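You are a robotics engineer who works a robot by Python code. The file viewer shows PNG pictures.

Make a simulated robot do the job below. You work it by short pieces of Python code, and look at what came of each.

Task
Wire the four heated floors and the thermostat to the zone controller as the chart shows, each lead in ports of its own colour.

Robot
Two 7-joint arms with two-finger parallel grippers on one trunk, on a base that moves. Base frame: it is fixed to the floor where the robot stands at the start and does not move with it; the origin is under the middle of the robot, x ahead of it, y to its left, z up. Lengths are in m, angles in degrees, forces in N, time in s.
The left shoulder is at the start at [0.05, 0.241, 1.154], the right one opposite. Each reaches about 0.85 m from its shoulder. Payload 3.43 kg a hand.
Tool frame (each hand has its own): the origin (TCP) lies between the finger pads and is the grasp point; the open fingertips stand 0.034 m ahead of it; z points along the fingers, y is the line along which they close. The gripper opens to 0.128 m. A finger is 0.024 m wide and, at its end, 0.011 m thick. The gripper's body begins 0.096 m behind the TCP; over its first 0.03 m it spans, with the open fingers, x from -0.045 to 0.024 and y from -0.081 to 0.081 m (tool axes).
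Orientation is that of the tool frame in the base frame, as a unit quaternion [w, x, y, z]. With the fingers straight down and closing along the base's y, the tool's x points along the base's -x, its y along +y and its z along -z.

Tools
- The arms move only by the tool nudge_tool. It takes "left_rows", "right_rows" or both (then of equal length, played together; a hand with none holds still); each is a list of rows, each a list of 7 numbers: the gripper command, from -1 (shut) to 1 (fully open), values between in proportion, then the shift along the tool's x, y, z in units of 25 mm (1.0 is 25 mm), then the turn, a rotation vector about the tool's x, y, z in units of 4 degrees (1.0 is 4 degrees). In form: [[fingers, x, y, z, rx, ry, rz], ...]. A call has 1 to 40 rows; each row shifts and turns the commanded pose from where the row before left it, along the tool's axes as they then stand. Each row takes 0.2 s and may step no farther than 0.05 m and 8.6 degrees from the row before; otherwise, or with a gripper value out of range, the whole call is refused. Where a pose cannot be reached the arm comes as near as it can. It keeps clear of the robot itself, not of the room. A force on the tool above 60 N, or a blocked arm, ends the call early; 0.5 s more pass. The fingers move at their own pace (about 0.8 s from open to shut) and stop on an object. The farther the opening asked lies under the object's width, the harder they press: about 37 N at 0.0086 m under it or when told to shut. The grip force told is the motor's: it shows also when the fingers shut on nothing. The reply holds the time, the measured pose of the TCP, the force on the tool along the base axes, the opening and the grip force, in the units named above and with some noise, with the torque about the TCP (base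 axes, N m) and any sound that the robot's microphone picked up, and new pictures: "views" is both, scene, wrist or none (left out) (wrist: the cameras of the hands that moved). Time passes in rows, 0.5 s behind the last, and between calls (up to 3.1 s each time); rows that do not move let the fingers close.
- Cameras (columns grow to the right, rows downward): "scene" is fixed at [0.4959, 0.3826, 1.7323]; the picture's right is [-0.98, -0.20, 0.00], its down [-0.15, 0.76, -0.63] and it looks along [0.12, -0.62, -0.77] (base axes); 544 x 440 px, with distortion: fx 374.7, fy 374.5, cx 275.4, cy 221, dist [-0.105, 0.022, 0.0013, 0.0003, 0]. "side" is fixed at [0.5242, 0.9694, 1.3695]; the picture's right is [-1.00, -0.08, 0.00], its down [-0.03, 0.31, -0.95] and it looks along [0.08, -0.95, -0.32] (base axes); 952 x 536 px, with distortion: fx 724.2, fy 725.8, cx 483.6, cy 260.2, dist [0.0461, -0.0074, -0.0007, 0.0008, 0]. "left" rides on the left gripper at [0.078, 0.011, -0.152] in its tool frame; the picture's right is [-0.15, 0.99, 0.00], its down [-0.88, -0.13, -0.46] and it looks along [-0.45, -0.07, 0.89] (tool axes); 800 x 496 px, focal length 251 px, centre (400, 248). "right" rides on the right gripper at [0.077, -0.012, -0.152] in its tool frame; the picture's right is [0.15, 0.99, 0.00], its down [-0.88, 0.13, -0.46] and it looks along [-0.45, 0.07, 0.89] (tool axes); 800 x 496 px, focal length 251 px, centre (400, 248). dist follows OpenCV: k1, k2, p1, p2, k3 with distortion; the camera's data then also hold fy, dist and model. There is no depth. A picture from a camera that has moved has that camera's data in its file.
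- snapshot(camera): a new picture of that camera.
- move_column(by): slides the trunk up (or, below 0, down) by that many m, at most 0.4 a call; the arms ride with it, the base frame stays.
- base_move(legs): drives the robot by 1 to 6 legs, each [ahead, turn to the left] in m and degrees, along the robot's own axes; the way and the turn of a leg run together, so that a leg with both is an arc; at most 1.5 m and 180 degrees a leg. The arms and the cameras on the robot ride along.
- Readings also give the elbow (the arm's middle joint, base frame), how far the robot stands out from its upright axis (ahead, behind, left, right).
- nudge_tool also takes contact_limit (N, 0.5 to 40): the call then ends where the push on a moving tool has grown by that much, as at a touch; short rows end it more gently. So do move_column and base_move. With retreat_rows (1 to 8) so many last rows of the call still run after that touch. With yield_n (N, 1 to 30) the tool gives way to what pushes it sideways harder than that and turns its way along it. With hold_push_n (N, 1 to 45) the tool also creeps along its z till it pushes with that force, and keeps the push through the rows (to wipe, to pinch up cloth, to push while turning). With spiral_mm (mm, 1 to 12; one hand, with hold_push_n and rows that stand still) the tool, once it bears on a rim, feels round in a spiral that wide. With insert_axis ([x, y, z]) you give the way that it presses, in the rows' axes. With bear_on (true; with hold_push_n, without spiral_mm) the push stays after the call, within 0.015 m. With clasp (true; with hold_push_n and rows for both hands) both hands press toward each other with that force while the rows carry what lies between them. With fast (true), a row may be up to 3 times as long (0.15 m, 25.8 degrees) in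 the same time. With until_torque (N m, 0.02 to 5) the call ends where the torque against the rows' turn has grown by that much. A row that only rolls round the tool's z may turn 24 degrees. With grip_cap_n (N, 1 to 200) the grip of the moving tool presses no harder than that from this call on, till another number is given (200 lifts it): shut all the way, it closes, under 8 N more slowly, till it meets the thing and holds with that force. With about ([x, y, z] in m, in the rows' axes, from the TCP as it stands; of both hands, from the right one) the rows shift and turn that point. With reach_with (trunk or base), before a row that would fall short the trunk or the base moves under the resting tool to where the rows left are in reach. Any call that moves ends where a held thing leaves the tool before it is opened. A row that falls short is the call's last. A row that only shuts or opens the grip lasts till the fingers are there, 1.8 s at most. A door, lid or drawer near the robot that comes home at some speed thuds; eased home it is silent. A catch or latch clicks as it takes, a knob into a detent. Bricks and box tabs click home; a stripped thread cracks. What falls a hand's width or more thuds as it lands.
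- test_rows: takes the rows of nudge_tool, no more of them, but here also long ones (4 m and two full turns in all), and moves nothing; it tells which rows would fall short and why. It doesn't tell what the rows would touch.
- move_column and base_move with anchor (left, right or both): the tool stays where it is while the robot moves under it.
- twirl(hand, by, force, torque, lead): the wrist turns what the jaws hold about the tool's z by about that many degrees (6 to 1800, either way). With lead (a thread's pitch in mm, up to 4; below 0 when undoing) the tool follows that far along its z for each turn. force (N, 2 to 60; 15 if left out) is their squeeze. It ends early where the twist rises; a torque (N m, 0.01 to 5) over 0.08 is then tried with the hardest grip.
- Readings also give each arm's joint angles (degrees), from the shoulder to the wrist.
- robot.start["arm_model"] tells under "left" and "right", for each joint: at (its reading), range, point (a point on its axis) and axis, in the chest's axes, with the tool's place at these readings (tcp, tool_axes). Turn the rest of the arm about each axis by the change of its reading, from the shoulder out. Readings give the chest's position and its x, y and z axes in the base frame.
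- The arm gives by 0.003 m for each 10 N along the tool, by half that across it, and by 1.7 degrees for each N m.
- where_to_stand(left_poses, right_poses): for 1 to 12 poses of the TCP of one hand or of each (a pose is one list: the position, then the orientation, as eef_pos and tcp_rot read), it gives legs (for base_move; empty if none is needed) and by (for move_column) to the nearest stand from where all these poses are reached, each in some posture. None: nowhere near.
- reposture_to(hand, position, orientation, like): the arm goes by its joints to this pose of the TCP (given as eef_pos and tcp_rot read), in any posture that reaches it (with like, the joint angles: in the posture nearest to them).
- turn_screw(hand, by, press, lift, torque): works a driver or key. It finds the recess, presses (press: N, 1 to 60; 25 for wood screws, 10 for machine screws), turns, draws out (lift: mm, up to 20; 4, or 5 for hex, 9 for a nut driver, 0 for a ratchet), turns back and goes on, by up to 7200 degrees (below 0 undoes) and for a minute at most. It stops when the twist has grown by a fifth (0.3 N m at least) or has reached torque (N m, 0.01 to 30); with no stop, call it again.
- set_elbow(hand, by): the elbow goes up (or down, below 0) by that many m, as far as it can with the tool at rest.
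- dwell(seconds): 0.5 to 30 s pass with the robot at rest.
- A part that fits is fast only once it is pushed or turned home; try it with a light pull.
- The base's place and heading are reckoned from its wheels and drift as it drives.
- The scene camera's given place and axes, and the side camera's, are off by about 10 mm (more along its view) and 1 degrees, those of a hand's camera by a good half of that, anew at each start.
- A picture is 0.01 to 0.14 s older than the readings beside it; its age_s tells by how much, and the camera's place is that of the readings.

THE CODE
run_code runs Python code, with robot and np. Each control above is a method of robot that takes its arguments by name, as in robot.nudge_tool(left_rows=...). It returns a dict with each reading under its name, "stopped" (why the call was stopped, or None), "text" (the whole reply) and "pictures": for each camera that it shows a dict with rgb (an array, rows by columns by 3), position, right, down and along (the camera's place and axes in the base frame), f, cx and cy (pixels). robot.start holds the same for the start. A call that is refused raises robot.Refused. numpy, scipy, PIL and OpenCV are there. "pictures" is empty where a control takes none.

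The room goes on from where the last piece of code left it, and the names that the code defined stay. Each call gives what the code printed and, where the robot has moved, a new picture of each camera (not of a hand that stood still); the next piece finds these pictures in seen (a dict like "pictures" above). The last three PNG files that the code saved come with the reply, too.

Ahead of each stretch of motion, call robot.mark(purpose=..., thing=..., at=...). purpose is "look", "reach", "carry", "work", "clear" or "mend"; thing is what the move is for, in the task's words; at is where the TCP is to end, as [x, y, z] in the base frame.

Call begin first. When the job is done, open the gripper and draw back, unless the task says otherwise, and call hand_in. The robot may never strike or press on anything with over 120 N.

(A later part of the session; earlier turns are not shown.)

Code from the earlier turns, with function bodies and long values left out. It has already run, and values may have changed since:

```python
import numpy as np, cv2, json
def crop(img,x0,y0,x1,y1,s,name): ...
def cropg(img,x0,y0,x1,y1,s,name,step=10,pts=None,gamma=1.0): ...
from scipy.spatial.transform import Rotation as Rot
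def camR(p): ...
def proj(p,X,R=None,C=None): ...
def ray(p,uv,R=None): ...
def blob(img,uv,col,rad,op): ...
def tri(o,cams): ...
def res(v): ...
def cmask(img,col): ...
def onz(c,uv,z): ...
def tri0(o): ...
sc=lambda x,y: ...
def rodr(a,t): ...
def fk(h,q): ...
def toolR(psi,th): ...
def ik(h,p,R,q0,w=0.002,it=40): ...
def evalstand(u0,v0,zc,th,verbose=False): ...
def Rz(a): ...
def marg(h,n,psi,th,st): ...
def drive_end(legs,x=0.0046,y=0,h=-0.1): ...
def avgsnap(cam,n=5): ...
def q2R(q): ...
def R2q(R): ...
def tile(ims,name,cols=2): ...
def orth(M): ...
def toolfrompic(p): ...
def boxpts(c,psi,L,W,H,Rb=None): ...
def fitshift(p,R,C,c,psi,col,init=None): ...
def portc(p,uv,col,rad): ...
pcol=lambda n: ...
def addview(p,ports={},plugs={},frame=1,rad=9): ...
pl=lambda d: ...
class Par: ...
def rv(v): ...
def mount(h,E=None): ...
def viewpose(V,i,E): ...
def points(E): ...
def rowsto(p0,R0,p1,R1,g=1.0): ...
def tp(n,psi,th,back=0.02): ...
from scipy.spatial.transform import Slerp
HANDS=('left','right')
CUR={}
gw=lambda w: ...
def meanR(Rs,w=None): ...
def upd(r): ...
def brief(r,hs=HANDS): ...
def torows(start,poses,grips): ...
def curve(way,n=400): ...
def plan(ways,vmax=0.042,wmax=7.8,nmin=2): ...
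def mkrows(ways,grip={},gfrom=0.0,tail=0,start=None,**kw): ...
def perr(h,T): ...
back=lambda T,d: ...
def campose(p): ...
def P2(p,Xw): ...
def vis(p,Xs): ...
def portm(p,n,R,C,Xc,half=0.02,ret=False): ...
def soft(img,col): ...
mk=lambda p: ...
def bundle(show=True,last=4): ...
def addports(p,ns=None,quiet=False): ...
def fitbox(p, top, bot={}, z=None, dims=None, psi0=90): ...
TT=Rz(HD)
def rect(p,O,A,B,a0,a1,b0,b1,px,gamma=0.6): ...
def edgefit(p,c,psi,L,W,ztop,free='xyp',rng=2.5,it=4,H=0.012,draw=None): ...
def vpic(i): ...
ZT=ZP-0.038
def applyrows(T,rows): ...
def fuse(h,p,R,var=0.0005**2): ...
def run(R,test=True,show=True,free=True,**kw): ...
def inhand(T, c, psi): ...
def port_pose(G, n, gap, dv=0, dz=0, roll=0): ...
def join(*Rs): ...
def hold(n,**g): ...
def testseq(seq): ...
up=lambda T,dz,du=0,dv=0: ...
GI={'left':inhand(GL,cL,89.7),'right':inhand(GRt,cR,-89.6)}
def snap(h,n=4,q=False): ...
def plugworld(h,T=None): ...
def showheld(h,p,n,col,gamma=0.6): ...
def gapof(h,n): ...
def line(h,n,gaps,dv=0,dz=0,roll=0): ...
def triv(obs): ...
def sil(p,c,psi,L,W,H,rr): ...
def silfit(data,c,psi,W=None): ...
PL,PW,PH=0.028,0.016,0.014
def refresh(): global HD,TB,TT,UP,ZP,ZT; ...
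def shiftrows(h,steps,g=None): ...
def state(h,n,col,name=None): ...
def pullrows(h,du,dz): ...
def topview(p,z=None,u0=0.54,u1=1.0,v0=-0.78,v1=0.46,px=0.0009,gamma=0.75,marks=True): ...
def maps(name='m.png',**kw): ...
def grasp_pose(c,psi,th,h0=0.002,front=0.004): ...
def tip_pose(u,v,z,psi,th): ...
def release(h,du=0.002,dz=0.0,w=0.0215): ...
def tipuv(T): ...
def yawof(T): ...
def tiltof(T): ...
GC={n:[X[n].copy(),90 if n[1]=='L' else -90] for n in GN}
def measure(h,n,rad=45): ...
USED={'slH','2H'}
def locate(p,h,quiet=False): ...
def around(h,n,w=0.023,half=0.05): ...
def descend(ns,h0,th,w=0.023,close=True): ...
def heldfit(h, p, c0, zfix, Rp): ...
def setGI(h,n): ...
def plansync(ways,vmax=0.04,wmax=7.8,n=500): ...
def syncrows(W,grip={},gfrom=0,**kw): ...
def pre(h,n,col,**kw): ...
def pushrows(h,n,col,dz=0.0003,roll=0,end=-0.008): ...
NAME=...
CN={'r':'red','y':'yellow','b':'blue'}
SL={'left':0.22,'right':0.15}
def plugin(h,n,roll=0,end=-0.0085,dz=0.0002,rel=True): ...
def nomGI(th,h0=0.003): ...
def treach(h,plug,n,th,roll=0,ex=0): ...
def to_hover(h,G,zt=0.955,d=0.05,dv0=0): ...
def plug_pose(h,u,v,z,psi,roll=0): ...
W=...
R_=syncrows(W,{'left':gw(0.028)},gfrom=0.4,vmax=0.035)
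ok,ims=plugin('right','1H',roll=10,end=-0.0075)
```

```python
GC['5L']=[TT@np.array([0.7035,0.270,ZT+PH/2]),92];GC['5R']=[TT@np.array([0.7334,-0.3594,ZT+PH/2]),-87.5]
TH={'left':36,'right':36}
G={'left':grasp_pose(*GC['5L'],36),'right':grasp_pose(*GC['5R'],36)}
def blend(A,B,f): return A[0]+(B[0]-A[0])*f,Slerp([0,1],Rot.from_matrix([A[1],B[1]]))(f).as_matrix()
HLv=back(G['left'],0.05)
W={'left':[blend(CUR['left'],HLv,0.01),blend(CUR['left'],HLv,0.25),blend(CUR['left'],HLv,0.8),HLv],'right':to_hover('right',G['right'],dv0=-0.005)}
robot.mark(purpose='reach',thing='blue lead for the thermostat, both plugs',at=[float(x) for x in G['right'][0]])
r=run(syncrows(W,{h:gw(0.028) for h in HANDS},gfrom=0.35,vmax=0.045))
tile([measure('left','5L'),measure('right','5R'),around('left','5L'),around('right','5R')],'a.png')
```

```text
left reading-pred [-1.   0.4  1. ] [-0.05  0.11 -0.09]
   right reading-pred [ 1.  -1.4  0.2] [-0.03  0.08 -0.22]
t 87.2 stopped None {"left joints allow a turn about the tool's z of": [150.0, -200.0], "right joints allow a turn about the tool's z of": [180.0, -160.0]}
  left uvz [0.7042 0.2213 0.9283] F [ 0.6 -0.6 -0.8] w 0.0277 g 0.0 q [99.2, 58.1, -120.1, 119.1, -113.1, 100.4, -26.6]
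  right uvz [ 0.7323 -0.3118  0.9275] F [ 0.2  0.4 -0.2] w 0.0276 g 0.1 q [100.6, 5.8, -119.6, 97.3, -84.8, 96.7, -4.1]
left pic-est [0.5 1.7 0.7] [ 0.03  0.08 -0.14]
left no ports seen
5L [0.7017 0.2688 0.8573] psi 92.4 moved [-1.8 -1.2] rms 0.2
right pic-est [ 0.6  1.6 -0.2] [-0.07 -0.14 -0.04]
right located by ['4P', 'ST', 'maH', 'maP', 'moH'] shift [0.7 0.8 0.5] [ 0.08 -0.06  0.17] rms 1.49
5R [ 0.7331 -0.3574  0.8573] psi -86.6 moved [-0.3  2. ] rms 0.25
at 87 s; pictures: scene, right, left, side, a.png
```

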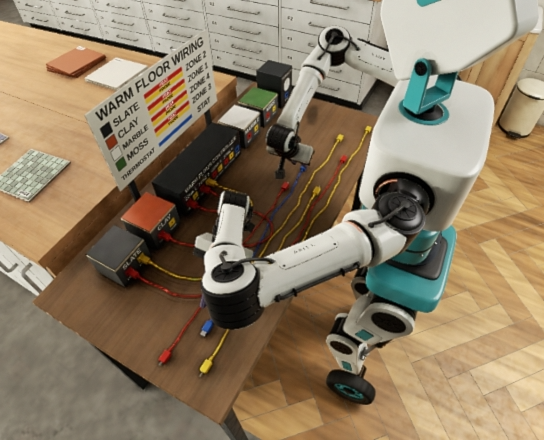

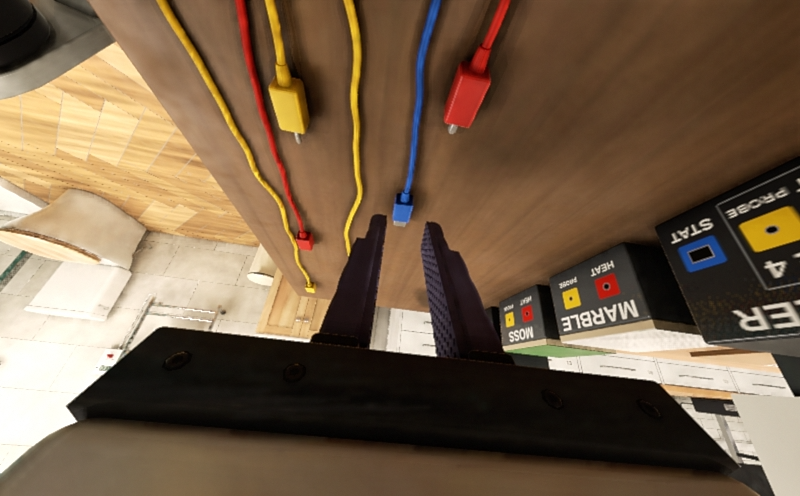

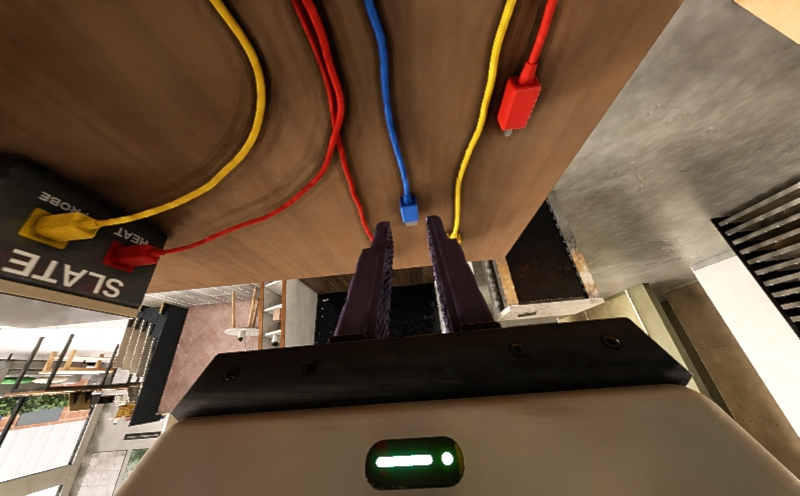

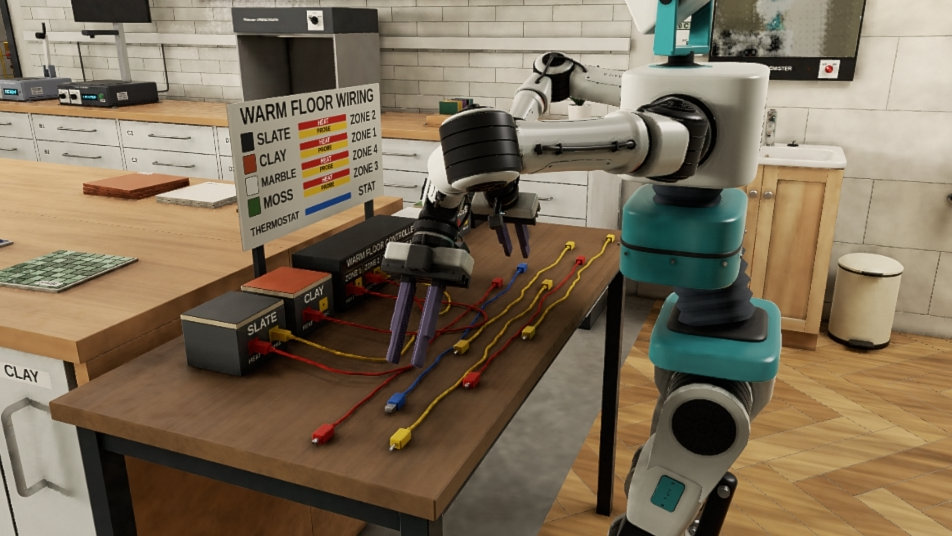

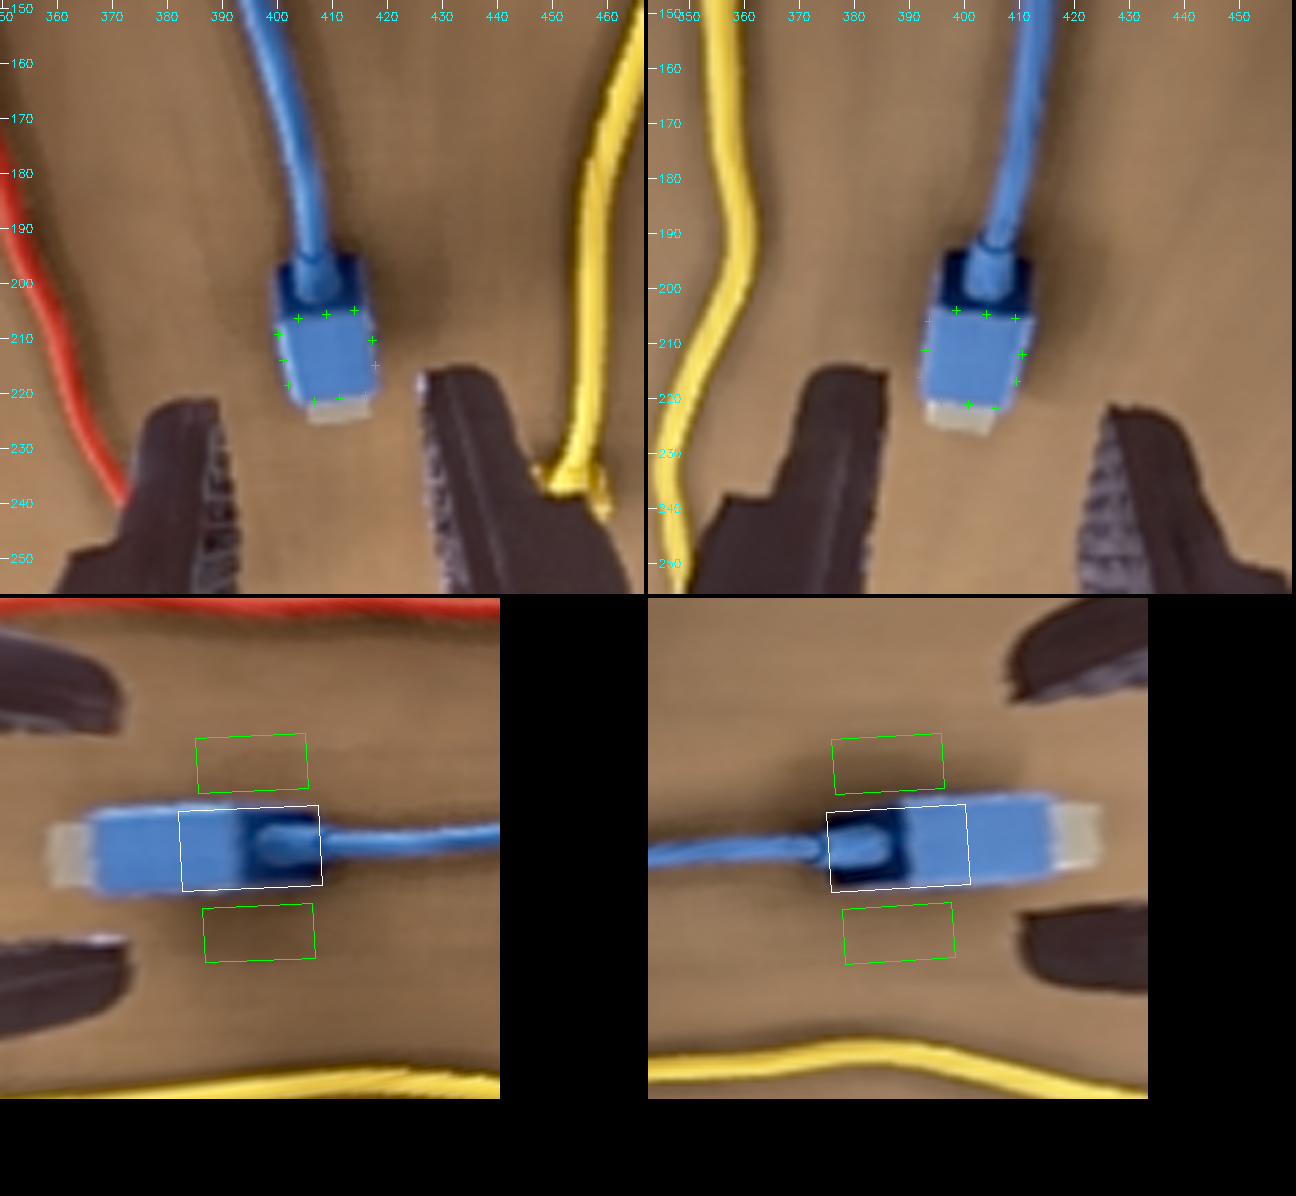

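```python
def carryW5(): return {'left':[plug_pose('left',0.702,0.262,0.888,91),plug_pose('left',0.668,0.23,0.96,80),plug_pose('left',0.72,0.03,0.975,48),plug_pose('left',0.81,-0.17,0.96,17),plug_pose('left',0.902,-0.297,0.908,1),pre('left','ST','b')],
   'right':[plug_pose('right',0.731,-0.351,0.888,-87),plug_pose('right',0.665,-0.36,0.96,-83),plug_pose('right',0.70,-0.51,0.975,-66),plug_pose('right',0.80,-0.64,0.965,-35),plug_pose('right',0.902,-0.687,0.908,-3),pre('right','th','b')]}
for h in HANDS: GI[h]=nomGI(36,0.0022)
W=carryW5()
print(testseq({'left':[G['left']]+W['left']+[port_pose(GI['left'],'ST',-0.01,0,0.003)],'right':[G['right']]+W['right']+[port_pose(GI['right'],'th',-0.01,0,0.003)]}))
```

```text
every row is in reach
at 87 s; pictures: scene, side
```

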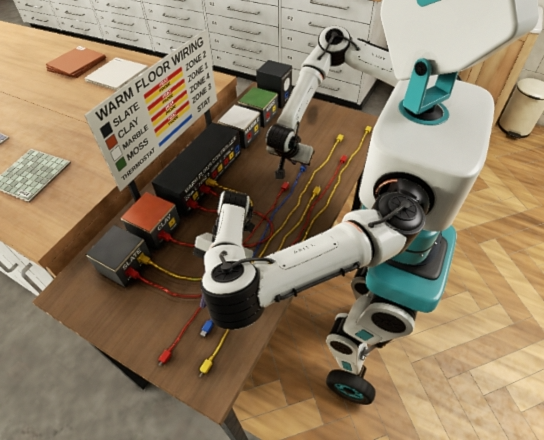

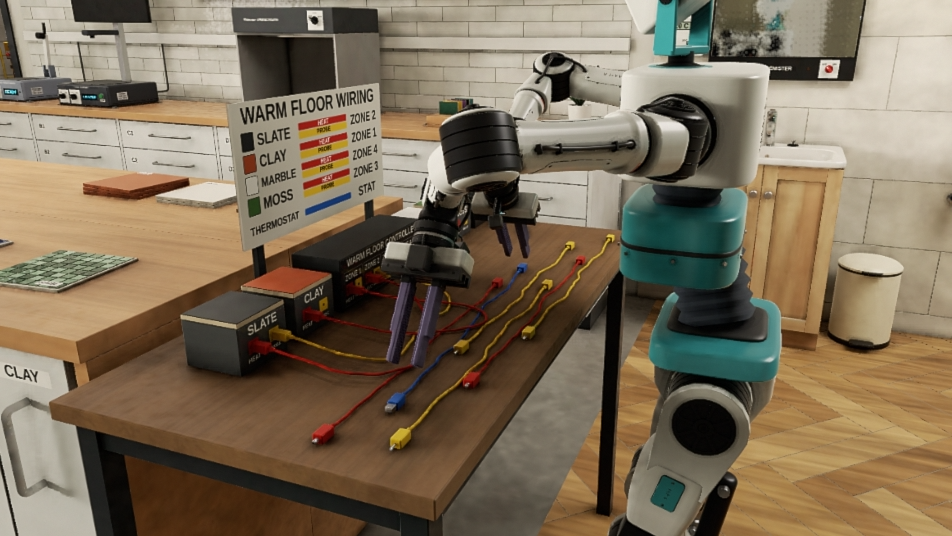

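```python
robot.mark(purpose='reach',thing='blue lead for the thermostat, both plugs',at=[float(x) for x in G['right'][0]])
r=descend({'left':'5L','right':'5R'},{'left':0.0022,'right':0.0022},TH)
ims=[setGI('left','5L'),setGI('right','5R')]
if all(0.013<r[h+'_gripper_width']<0.0165 for h in HANDS):
    W=carryW5()
    W['left'][:2]=[plug_pose('left',0.701,0.258,0.93,91),plug_pose('left',0.668,0.22,0.972,80)]
    W['right'][:2]=[plug_pose('right',0.728,-0.356,0.93,-87),plug_pose('right',0.665,-0.375,0.972,-83)]
    R_=syncrows(W,vmax=0.035)
    robot.mark(purpose='carry',thing='blue lead to STAT and the thermostat',at=[float(x) for x in W['right'][-1][0]])
    r=run(R_)
    ims+=[state('left','ST','b'),state('right','th','b')]
tile(ims,'a.png')
```

```text
left reading-pred [ 1.1  0.6 -0.2] [-0.11  0.29  0.02]
   right reading-pred [ 0.3 -0.8 -0.4] [-0.07  0.01 -0.03]
t 89.5 stopped None {"left joints allow a turn about the tool's z of": [150.0, -210.0], "right joints allow a turn about the tool's z of": [170.0, -160.0]}
  left uvz [0.7036 0.2497 0.8868] F [ 0.3  0.1 -0.3] w 0.015 g 38.0 q [94.5, 60.3, -122.8, 115.3, -118.9, 94.6, -28.1]
  right uvz [ 0.7323 -0.3385  0.8866] F [-0.  -0.3  0.4] w 0.015 g 37.0 q [97.1, 8.6, -123.9, 98.9, -90.3, 92.6, -4.0]
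left no ports seen
left in hand [0.0005 0.     0.0361] side 0.4 edges 3.1 17 1.3 42 tilt 36.0 K 2.0
right located by ['maH', 'maP'] shift [-0.2 -0.4  0.1] [-0.01 -0.02 -0.06] rms 0.25
right in hand [0.002  0.     0.0354] side 0.2 edges 1.7 21 0.3 46 tilt 36.1 K 2.2
rows 24 sep [0.581 0.58  0.577 0.569 0.56  0.554 0.544 0.533 0.525 0.517 0.51  0.502 0.494 0.486 0.479 0.472 0.463 0.452 0.439 0.424 0.41  0.397 0.388 0.385 0.384]
   left reading-pred [-0.3  0.2  0.3] [-0.23 -0.1  -0.03]
   right reading-pred [ 0.9  1.1 -0. ] [-0.06  0.14  0.14]
t 94.8 stopped None {"left joints allow a turn about the tool's z of": [70.0, -260.0], "right joints allow a turn about the tool's z of": [330.0, -10.0]}
  left uvz [ 0.9088 -0.3059  0.9206] F [-0.3  0.1 -0.8] w 0.015 g 36.8 q [91.3, -15.5, -113.2, 62.8, -116.3, 64.9, -89.8]
  right uvz [ 0.9116 -0.6886  0.9205] F [ 0.1 -0.5 -0.8] w 0.015 g 36.4 q [102.4, 74.1, -124.6, 85.2, -95.4, 32.6, -162.6]
left located by ['3H', '3P', '4H', 'maH', 'maP', 'moH', 'moP'] shift [-0.2 -1.1  0.8] [ 0.08 -0.01 -0.11] rms 0.47
left ST gap,dv,dz [22.5 -1.3  1.4] rot [-0.1 -0.1 -0.1]
right located by ['maH', 'maP', 'moH', 'moP'] shift [ 0.5 -1.2 -0.4] [-0.03  0.   -0.03] rms 0.39
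right th gap,dv,dz [20.8 -0.2  0.4] rot [-0.1  0.1  0.1]
at 95 s; pictures: scene, right, left, side, a.png
```

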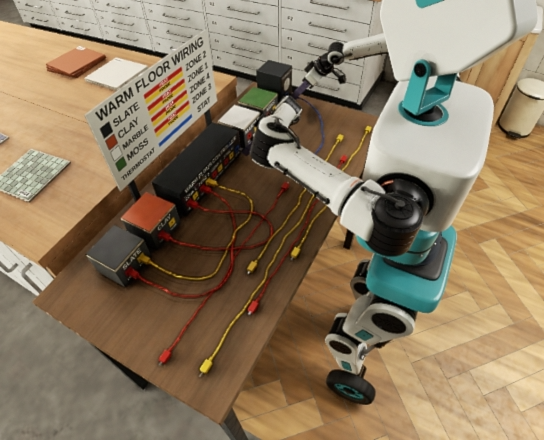

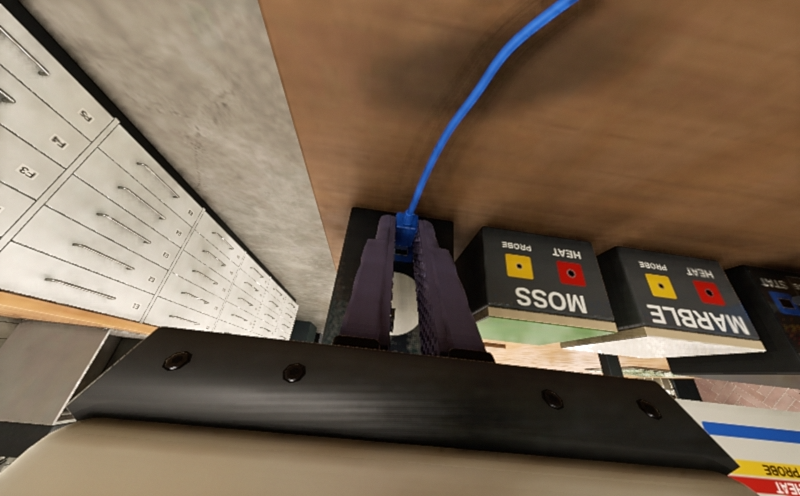

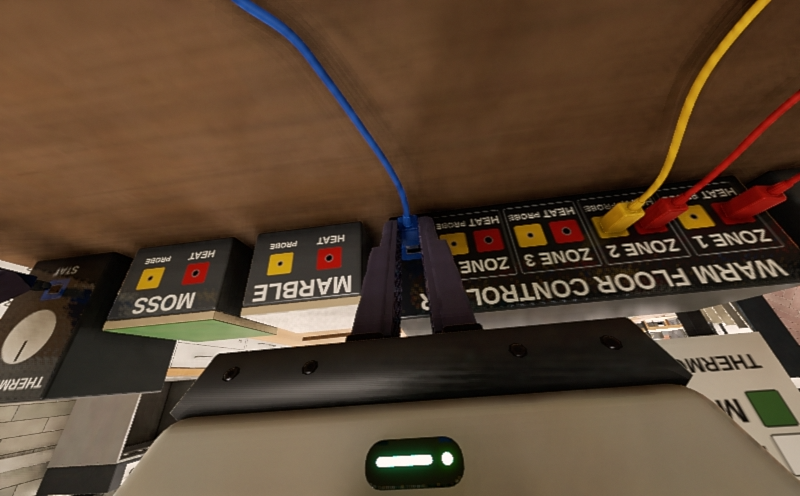

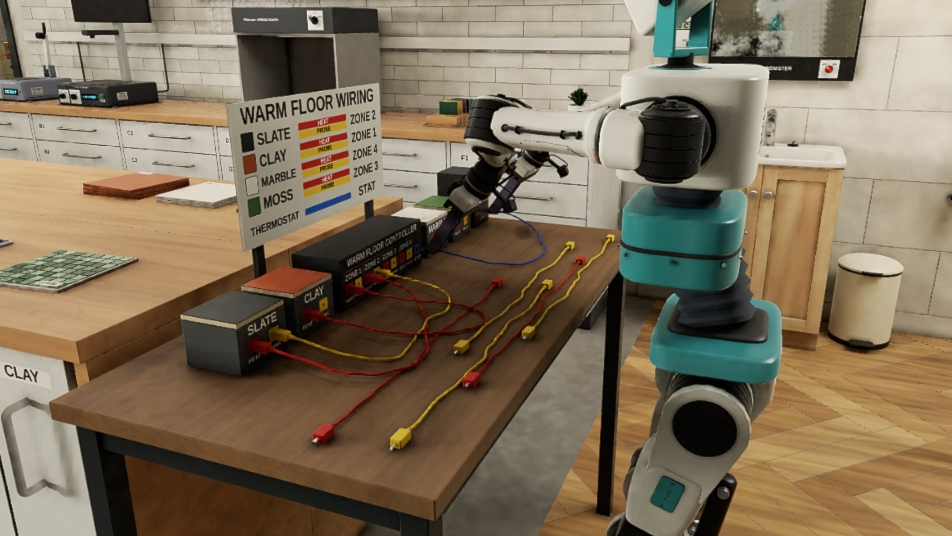

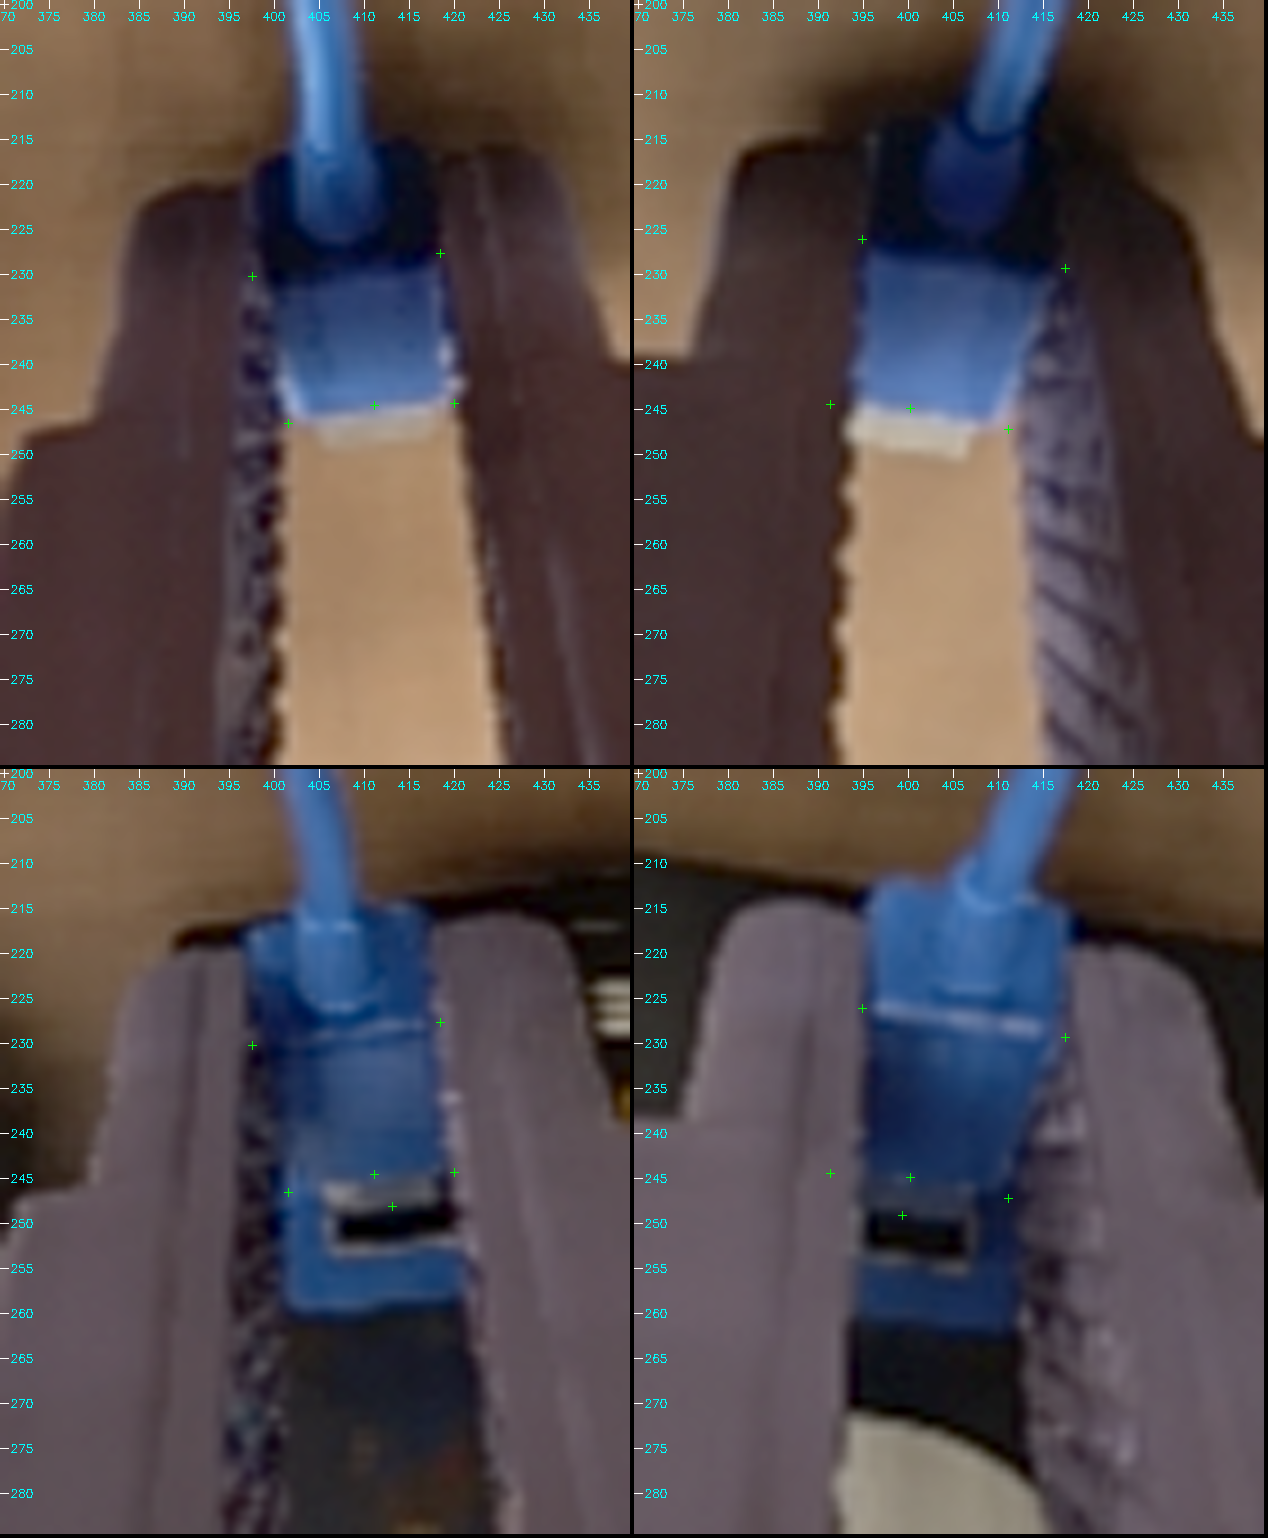

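```python
ok,ims=plugin('left','ST',end=-0.0075,dz=0.0004);tile(ims,'a.png')
```

```text
t 98.1 stopped None {"left joints allow a turn about the tool's z of": [20.0, -260.0], 'heard': 'snap'}
  left uvz [ 0.9306 -0.3064  0.9204] F [-16.3   1.7   0.3] w 0.015 g 37.6 q [89.6, -17.3, -112.4, 54.3, -113.4, 63.2, -97.2]
left located by ['3H', '3P', '4H', 'maH', 'maP', 'moH', 'moP'] shift [-1.  -0.4  0.5] [-0.04 -0.   -0.04] rms 0.39
left ST gap,dv,dz [ 1.8 -0.3  0.6] rot [ 0.2  1.1 -0.2]
t 99.4 stopped None {"left joints allow a turn about the tool's z of": [50.0, -260.0]}
  left uvz [ 0.9295 -0.3064  0.9201] F [ 0.9 -3.9 -1. ] w 0.015 g 37.2 q [90.1, -16.5, -113.1, 56.9, -115.3, 62.8, -94.4]
left located by ['3H', '3P', '4H', 'maH', 'maP', 'moH', 'moP'] shift [-0.4 -0.1  0.3] [-0.02  0.   -0.04] rms 0.45
left ST gap,dv,dz [ 1.9 -0.3  0.4] rot [-0.  -0.2 -0.3]
CHECK: pull test unclear
at 99 s; pictures: scene, left, side, a.png
```

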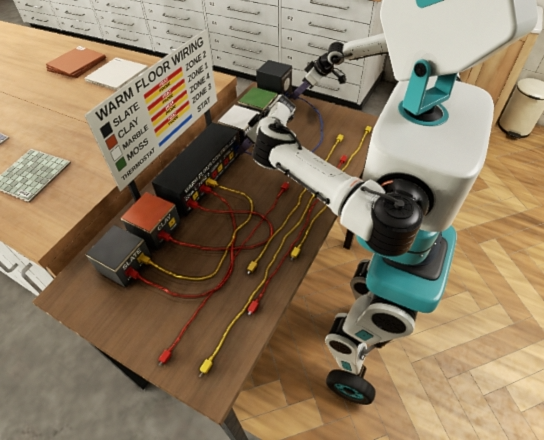

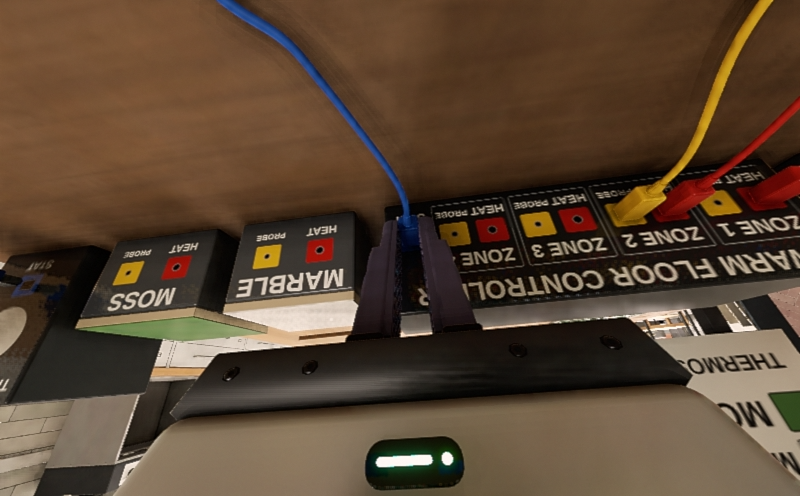

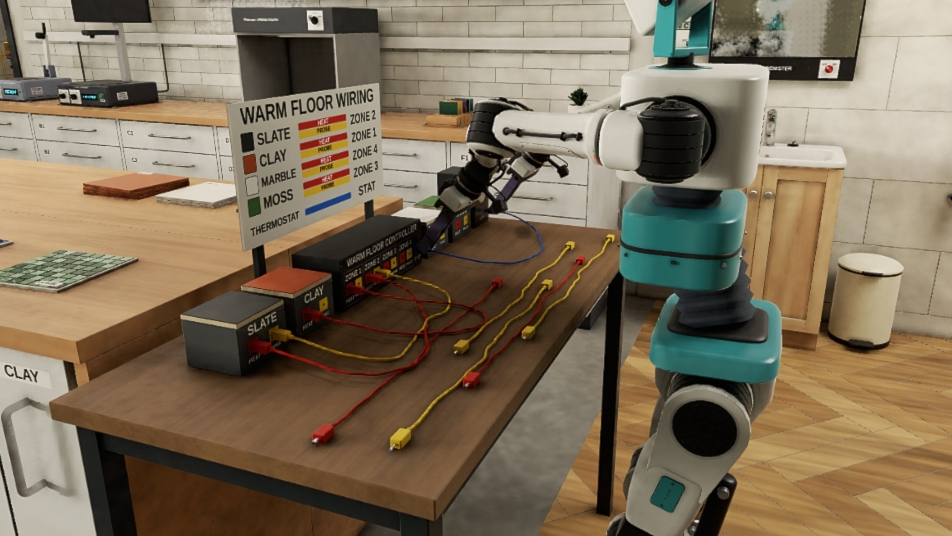

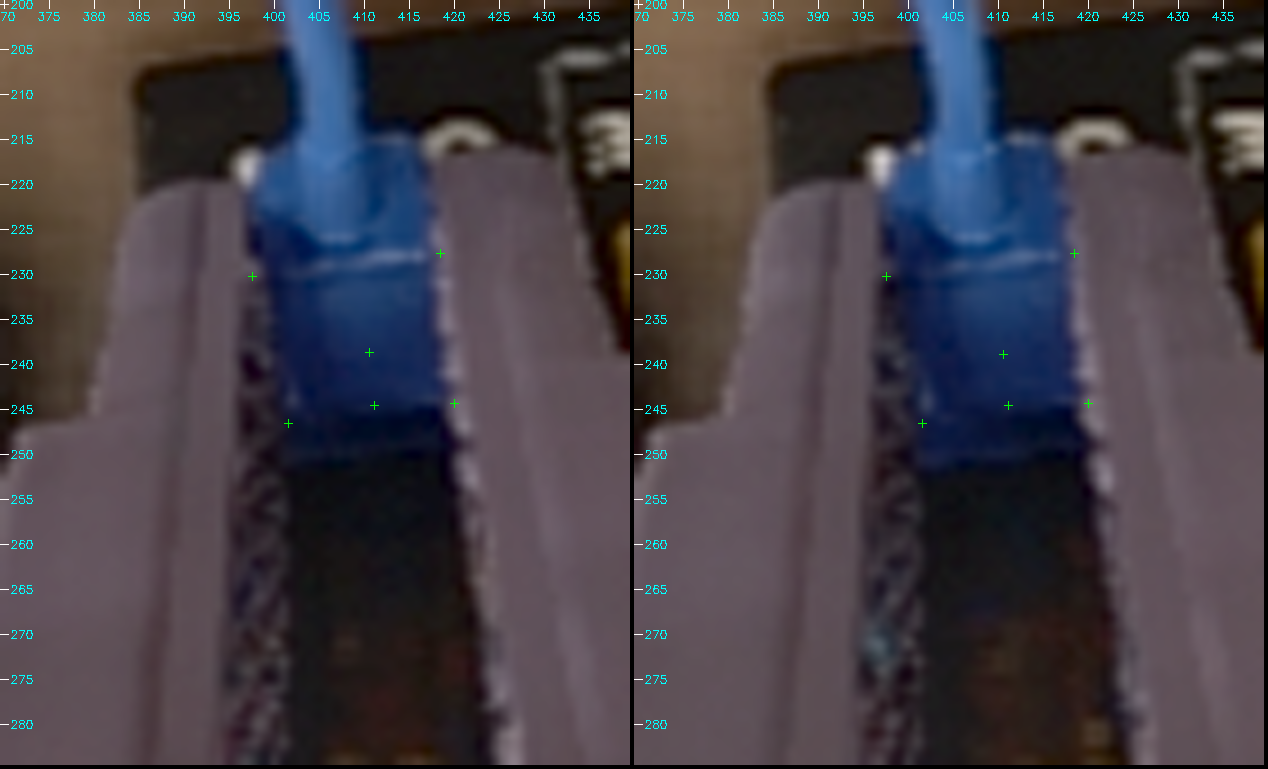

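```python
r=run({'left_rows':shiftrows('left',[(-0.0016,-0.0015,-0.0003),(0,0,0),(0,0,0)],-1)},free=False,test=False)
ims=[state('left','ST','b')];F=TT.T@np.array(r['left_force'])
def release(h,du=0.002,dz=0.0,dv=0.0,w=0.0208):
    return run({h+'_rows':shiftrows(h,[(du,dv,dz)],-1)+[[gw(w),0,0,0,0,0,0]]},free=False,test=False)
def plugin(h,n,roll=0,end=-0.0078,dz=0.0003,rel=True):
    col=pcol(n);ims=[]
    robot.mark(purpose='work',thing=f'{CN[col]} plug into {NAME[n]}',at=[float(x) for x in port_pose(GI[h],n,0.002,roll=roll)[0]])
    r=run({h+'_rows':pushrows(h,n,col,dz,roll,end)},contact_limit=22,free=False);USED.add(n)
    ims.append(state(h,n,col));g=gapof(h,n);F=TT.T@np.array(r[h+'_force'])
    if r['stopped'] or 'heard' not in r or g[0]>3.0 or F[0]>-9: print('CHECK: not clearly home');return False,ims
    r=run({h+'_rows':pullrows(h,end-g[0]/1000-0.0023,g[2]/1000-dz-SL[h]*(0.003-end)-0.0004)},free=False,test=False)
    ims.append(state(h,n,col));g2=gapof(h,n);F=TT.T@np.array(r[h+'_force'])
    if g2[0]-g[0]>1.0 or F[0]<1.5: print('CHECK: pull test unclear');return False,ims
    if rel:
        robot.mark(purpose='clear',thing=f'{CN[col]} plug in {NAME[n]}',at=[float(x) for x in CUR[h][0]]);release(h,F[0]/1800,F[2]/4000,F[1]/2200)
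    print('OK',n);return True,ims
if F[0]>1.8 and gapof('left','ST')[0]<2.8:
    robot.mark(purpose='clear',thing='blue plug in STAT',at=[float(x) for x in CUR['left'][0]]);release('left',F[0]/1800,F[2]/4000,F[1]/2200)
    ims.append(state('right','th','b'))
    ok,i2=plugin('right','th');ims+=i2
tile(ims,'a.png')
```

```text
t 100.1 stopped None {"left joints allow a turn about the tool's z of": [40.0, -260.0]}
  left uvz [ 0.9293 -0.3065  0.9198] F [ 3.2 -2.   0.8] w 0.015 g 37.2 q [90.1, -16.6, -113.3, 57.0, -115.6, 62.8, -93.9]
left located by ['3H', '3P', '4H', 'maH', 'maP', 'moH', 'moP'] shift [-0.4 -0.1  0.3] [-0.    0.   -0.07] rms 0.46
left ST gap,dv,dz [ 1.9 -0.3  0.4] rot [-0.  -0.6 -0.2]
t 101.0 stopped None {"left joints allow a turn about the tool's z of": [30.0, -260.0]}
  left uvz [ 0.9276 -0.3086  0.9191] F [0.  0.9 0.4] w 0.0208 g 0.0 q [89.9, -17.3, -113.1, 55.8, -114.9, 63.1, -94.9]
right located by ['maH', 'maP', 'moH', 'moP'] shift [ 0.1 -0.6  0.6] [ 0.07 -0.02  0.11] rms 0.52
right th gap,dv,dz [20.9  0.3  0.2] rot [-0.   0.1  0.1]
t 104.2 stopped None {"right joints allow a turn about the tool's z of": [340.0, 0.0], 'heard': 'snap'}
  right uvz [ 0.9328 -0.6894  0.9207] F [-16.7  -0.    3.7] w 0.015 g 37.3 q [100.1, 69.2, -123.0, 78.7, -89.4, 33.5, -166.9]
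right located by ['maH', 'maP', 'moH', 'moP'] shift [ 0.  -0.1  0.3] [ 0.01 -0.    0.04] rms 0.36
right th gap,dv,dz [0.7 0.5 0.1] rot [0.  1.2 0.1]
t 105.5 stopped None {"right joints allow a turn about the tool's z of": [330.0, 0.0]}
  right uvz [ 0.931  -0.6884  0.9192] F [ 2.9 -0.4 -0.1] w 0.015 g 36.7 q [100.2, 70.5, -123.2, 80.6, -92.3, 31.8, -164.6]
right located by ['maH', 'maP', 'moH', 'moP'] shift [ 0.2 -1.1  0.9] [ 0.03 -0.01  0.1 ] rms 0.49
right th gap,dv,dz [1.3 0.2 0.2] rot [-0.1 -0.3 -0. ]
t 106.4 stopped None {"right joints allow a turn about the tool's z of": [330.0, 0.0]}
  right uvz [ 0.931  -0.6874  0.9192] F [-0.2 -0.3  0.2] w 0.0206 g 0.1 q [100.1, 70.5, -123.2, 80.6, -92.3, 31.7, -164.6]
OK th
at 106 s; pictures: scene, right, left, side, a.png
```

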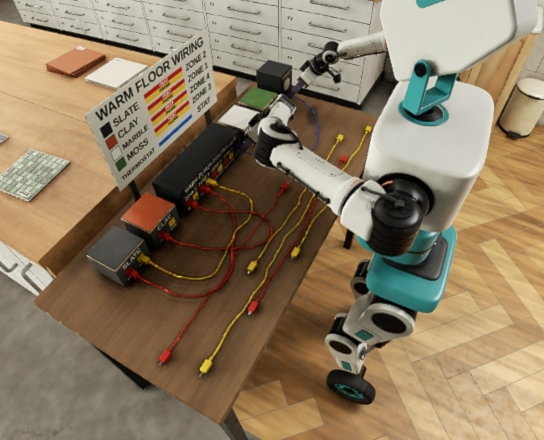

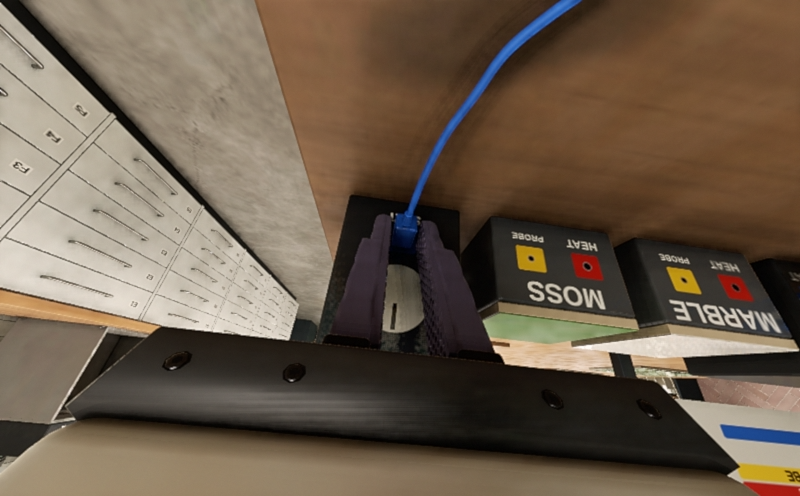

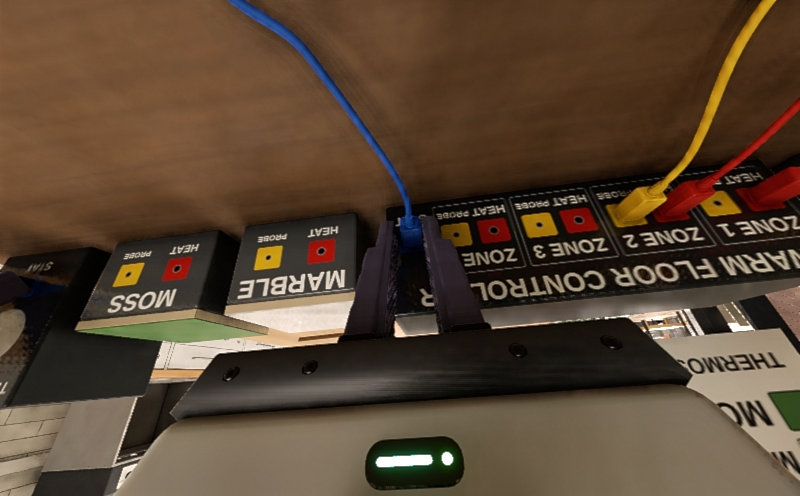

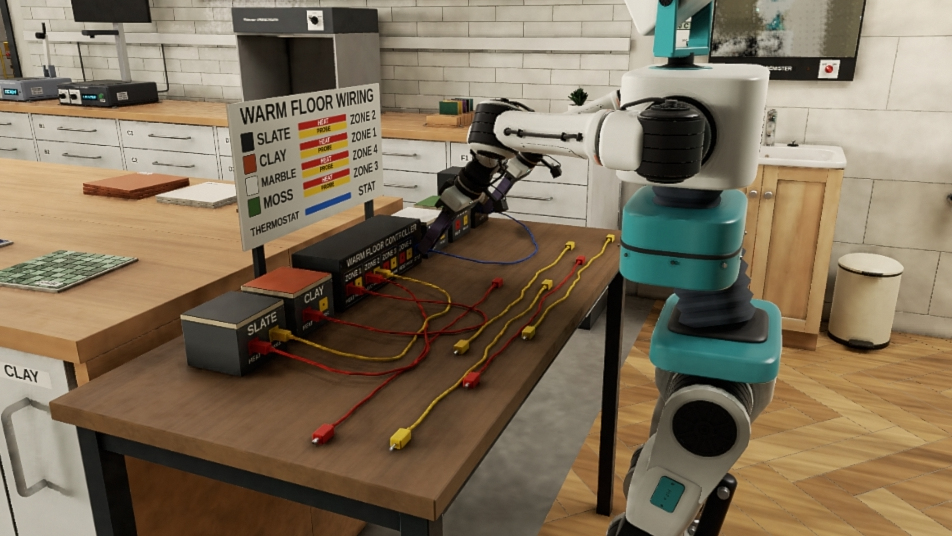

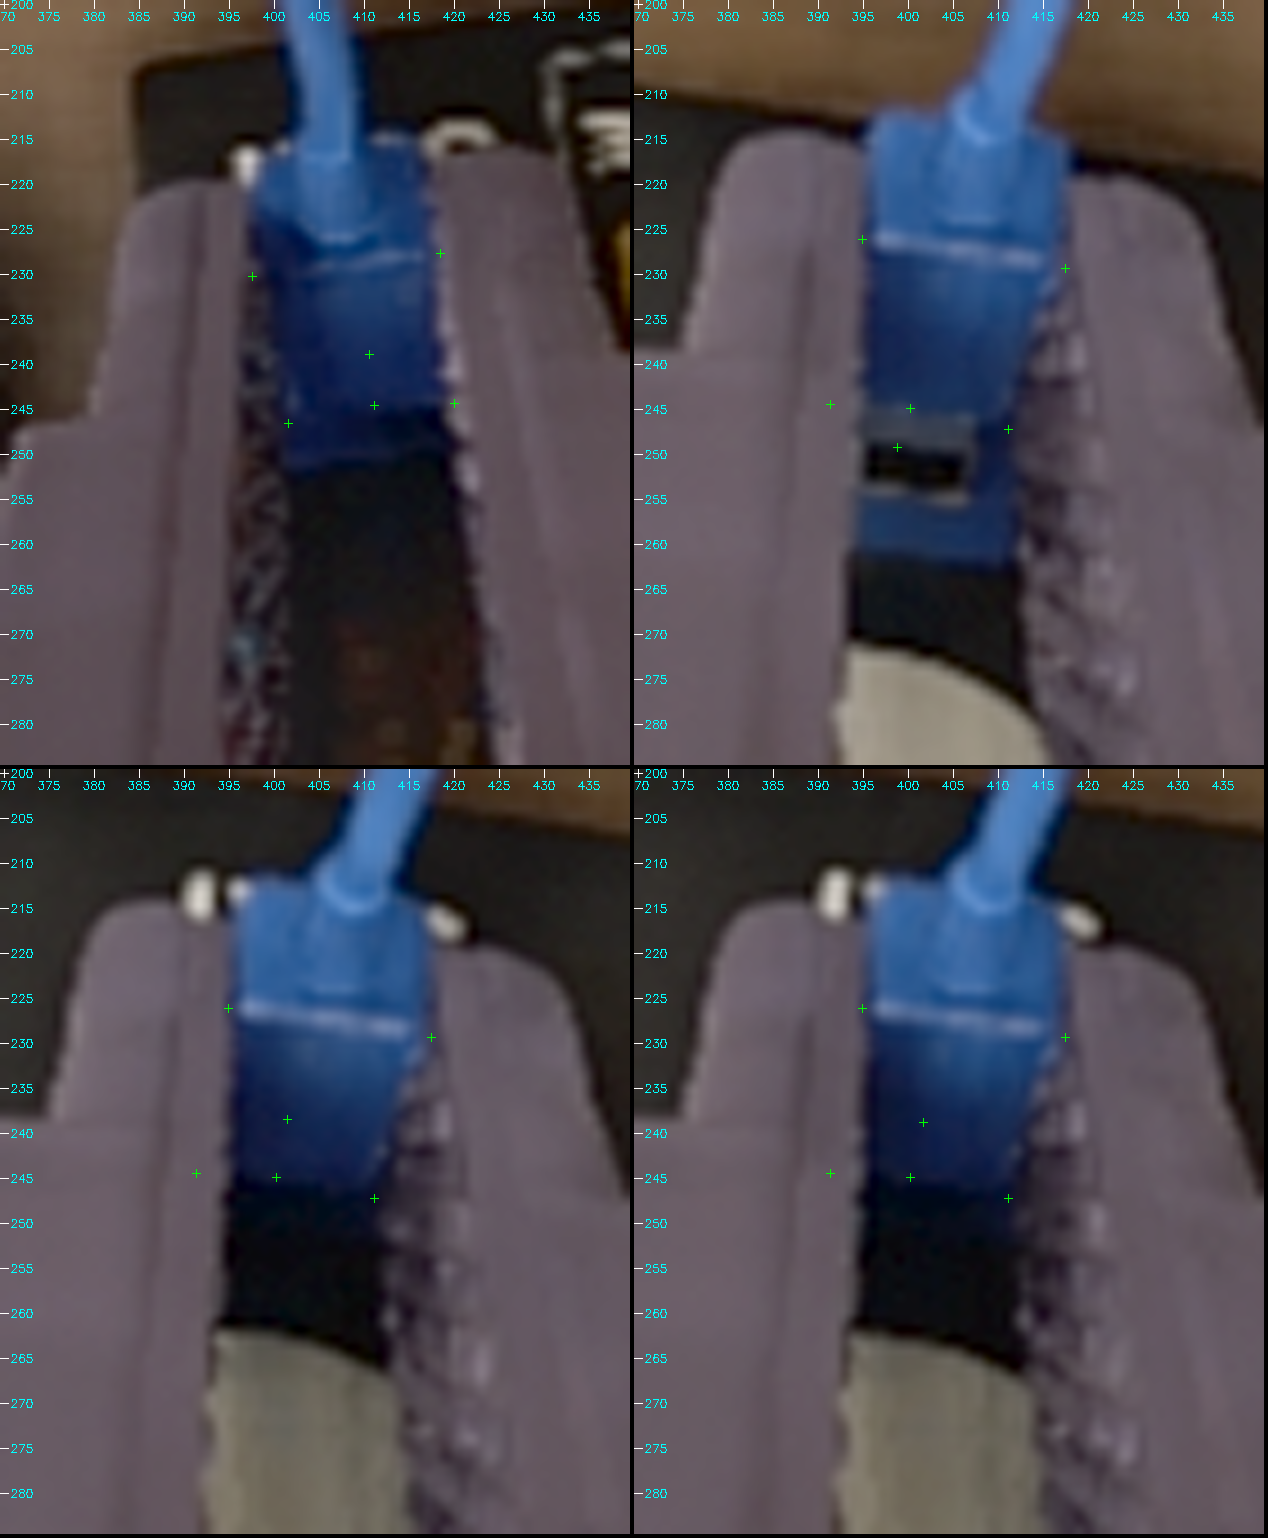

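```python
def to_hover(h,G,zt=0.955,d=0.05,dv0=0):
    T=CUR[h];a=tipuv(T);H=back(G,d);b=tipuv(H);y0,y1=yawof(T),yawof(G);t0,t1=tiltof(T),tiltof(G)
    m=lambda f:a+(b-a)*f
    return [up(T,0.028,-0.018,dv0),tip_pose(*m(0.4)[:2],zt,y0+(y1-y0)*0.33,t0+(t1-t0)*0.35),tip_pose(*m(0.87)[:2],(zt+b[2])/2+0.01,y0+(y1-y0)*0.86,t1),H]
TH={'left':25,'right':25}
G={'left':grasp_pose(*GC['4L'],25),'right':grasp_pose(*GC['4R'],25)}
robot.mark(purpose='reach',thing='red lead for Moss, both plugs',at=[float(x) for x in G['left'][0]])
r=run(syncrows({h:to_hover(h,G[h]) for h in HANDS},{h:gw(0.028) for h in HANDS},gfrom=0.3,vmax=0.048))
tile([measure('left','4L'),measure('right','4R'),around('left','4L'),around('right','4R')],'a.png');maps()
```

```text
left reading-pred [-2.6  0.9  0.2] [-0.13  0.31  0.24]
   right reading-pred [-0.2 -1.4  0.7] [-0.29  0.11  0.12]
t 110.5 stopped None {"left joints allow a turn about the tool's z of": [110.0, -230.0], "right joints allow a turn about the tool's z of": [180.0, -160.0]}
  left uvz [0.7463 0.3505 0.9337] F [ 0.9  0.2 -0.4] w 0.0278 g 0.3 q [109.4, 73.4, -125.3, 100.8, -110.0, 84.2, -60.9]
  right uvz [ 0.7493 -0.2122  0.9342] F [-0.4 -0.4 -0.4] w 0.0279 g 0.1 q [92.3, -0.3, -104.7, 83.3, -88.4, 100.8, -6.2]
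left pic-est [-0. -1.  0.] [ 0.11 -0.15  0.13]
left no ports seen
4L [0.7505 0.383  0.8573] psi 89.2 moved [ 1.6 -2.9] rms 0.33
right pic-est [ 0.1 -0.2  0.1] [ 0.02 -0.02 -0.12]
right located by ['3H', '3P', '4H', '4P', 'maH'] shift [-0.2 -0.4  0.3] [ 0.01 -0.02 -0.06] rms 0.31
4R [ 0.7491 -0.2469  0.8573] psi -89.3 moved [-0.4  0.2] rms 0.31
at 110 s; pictures: scene, right, left, side, a.png, m.png
```

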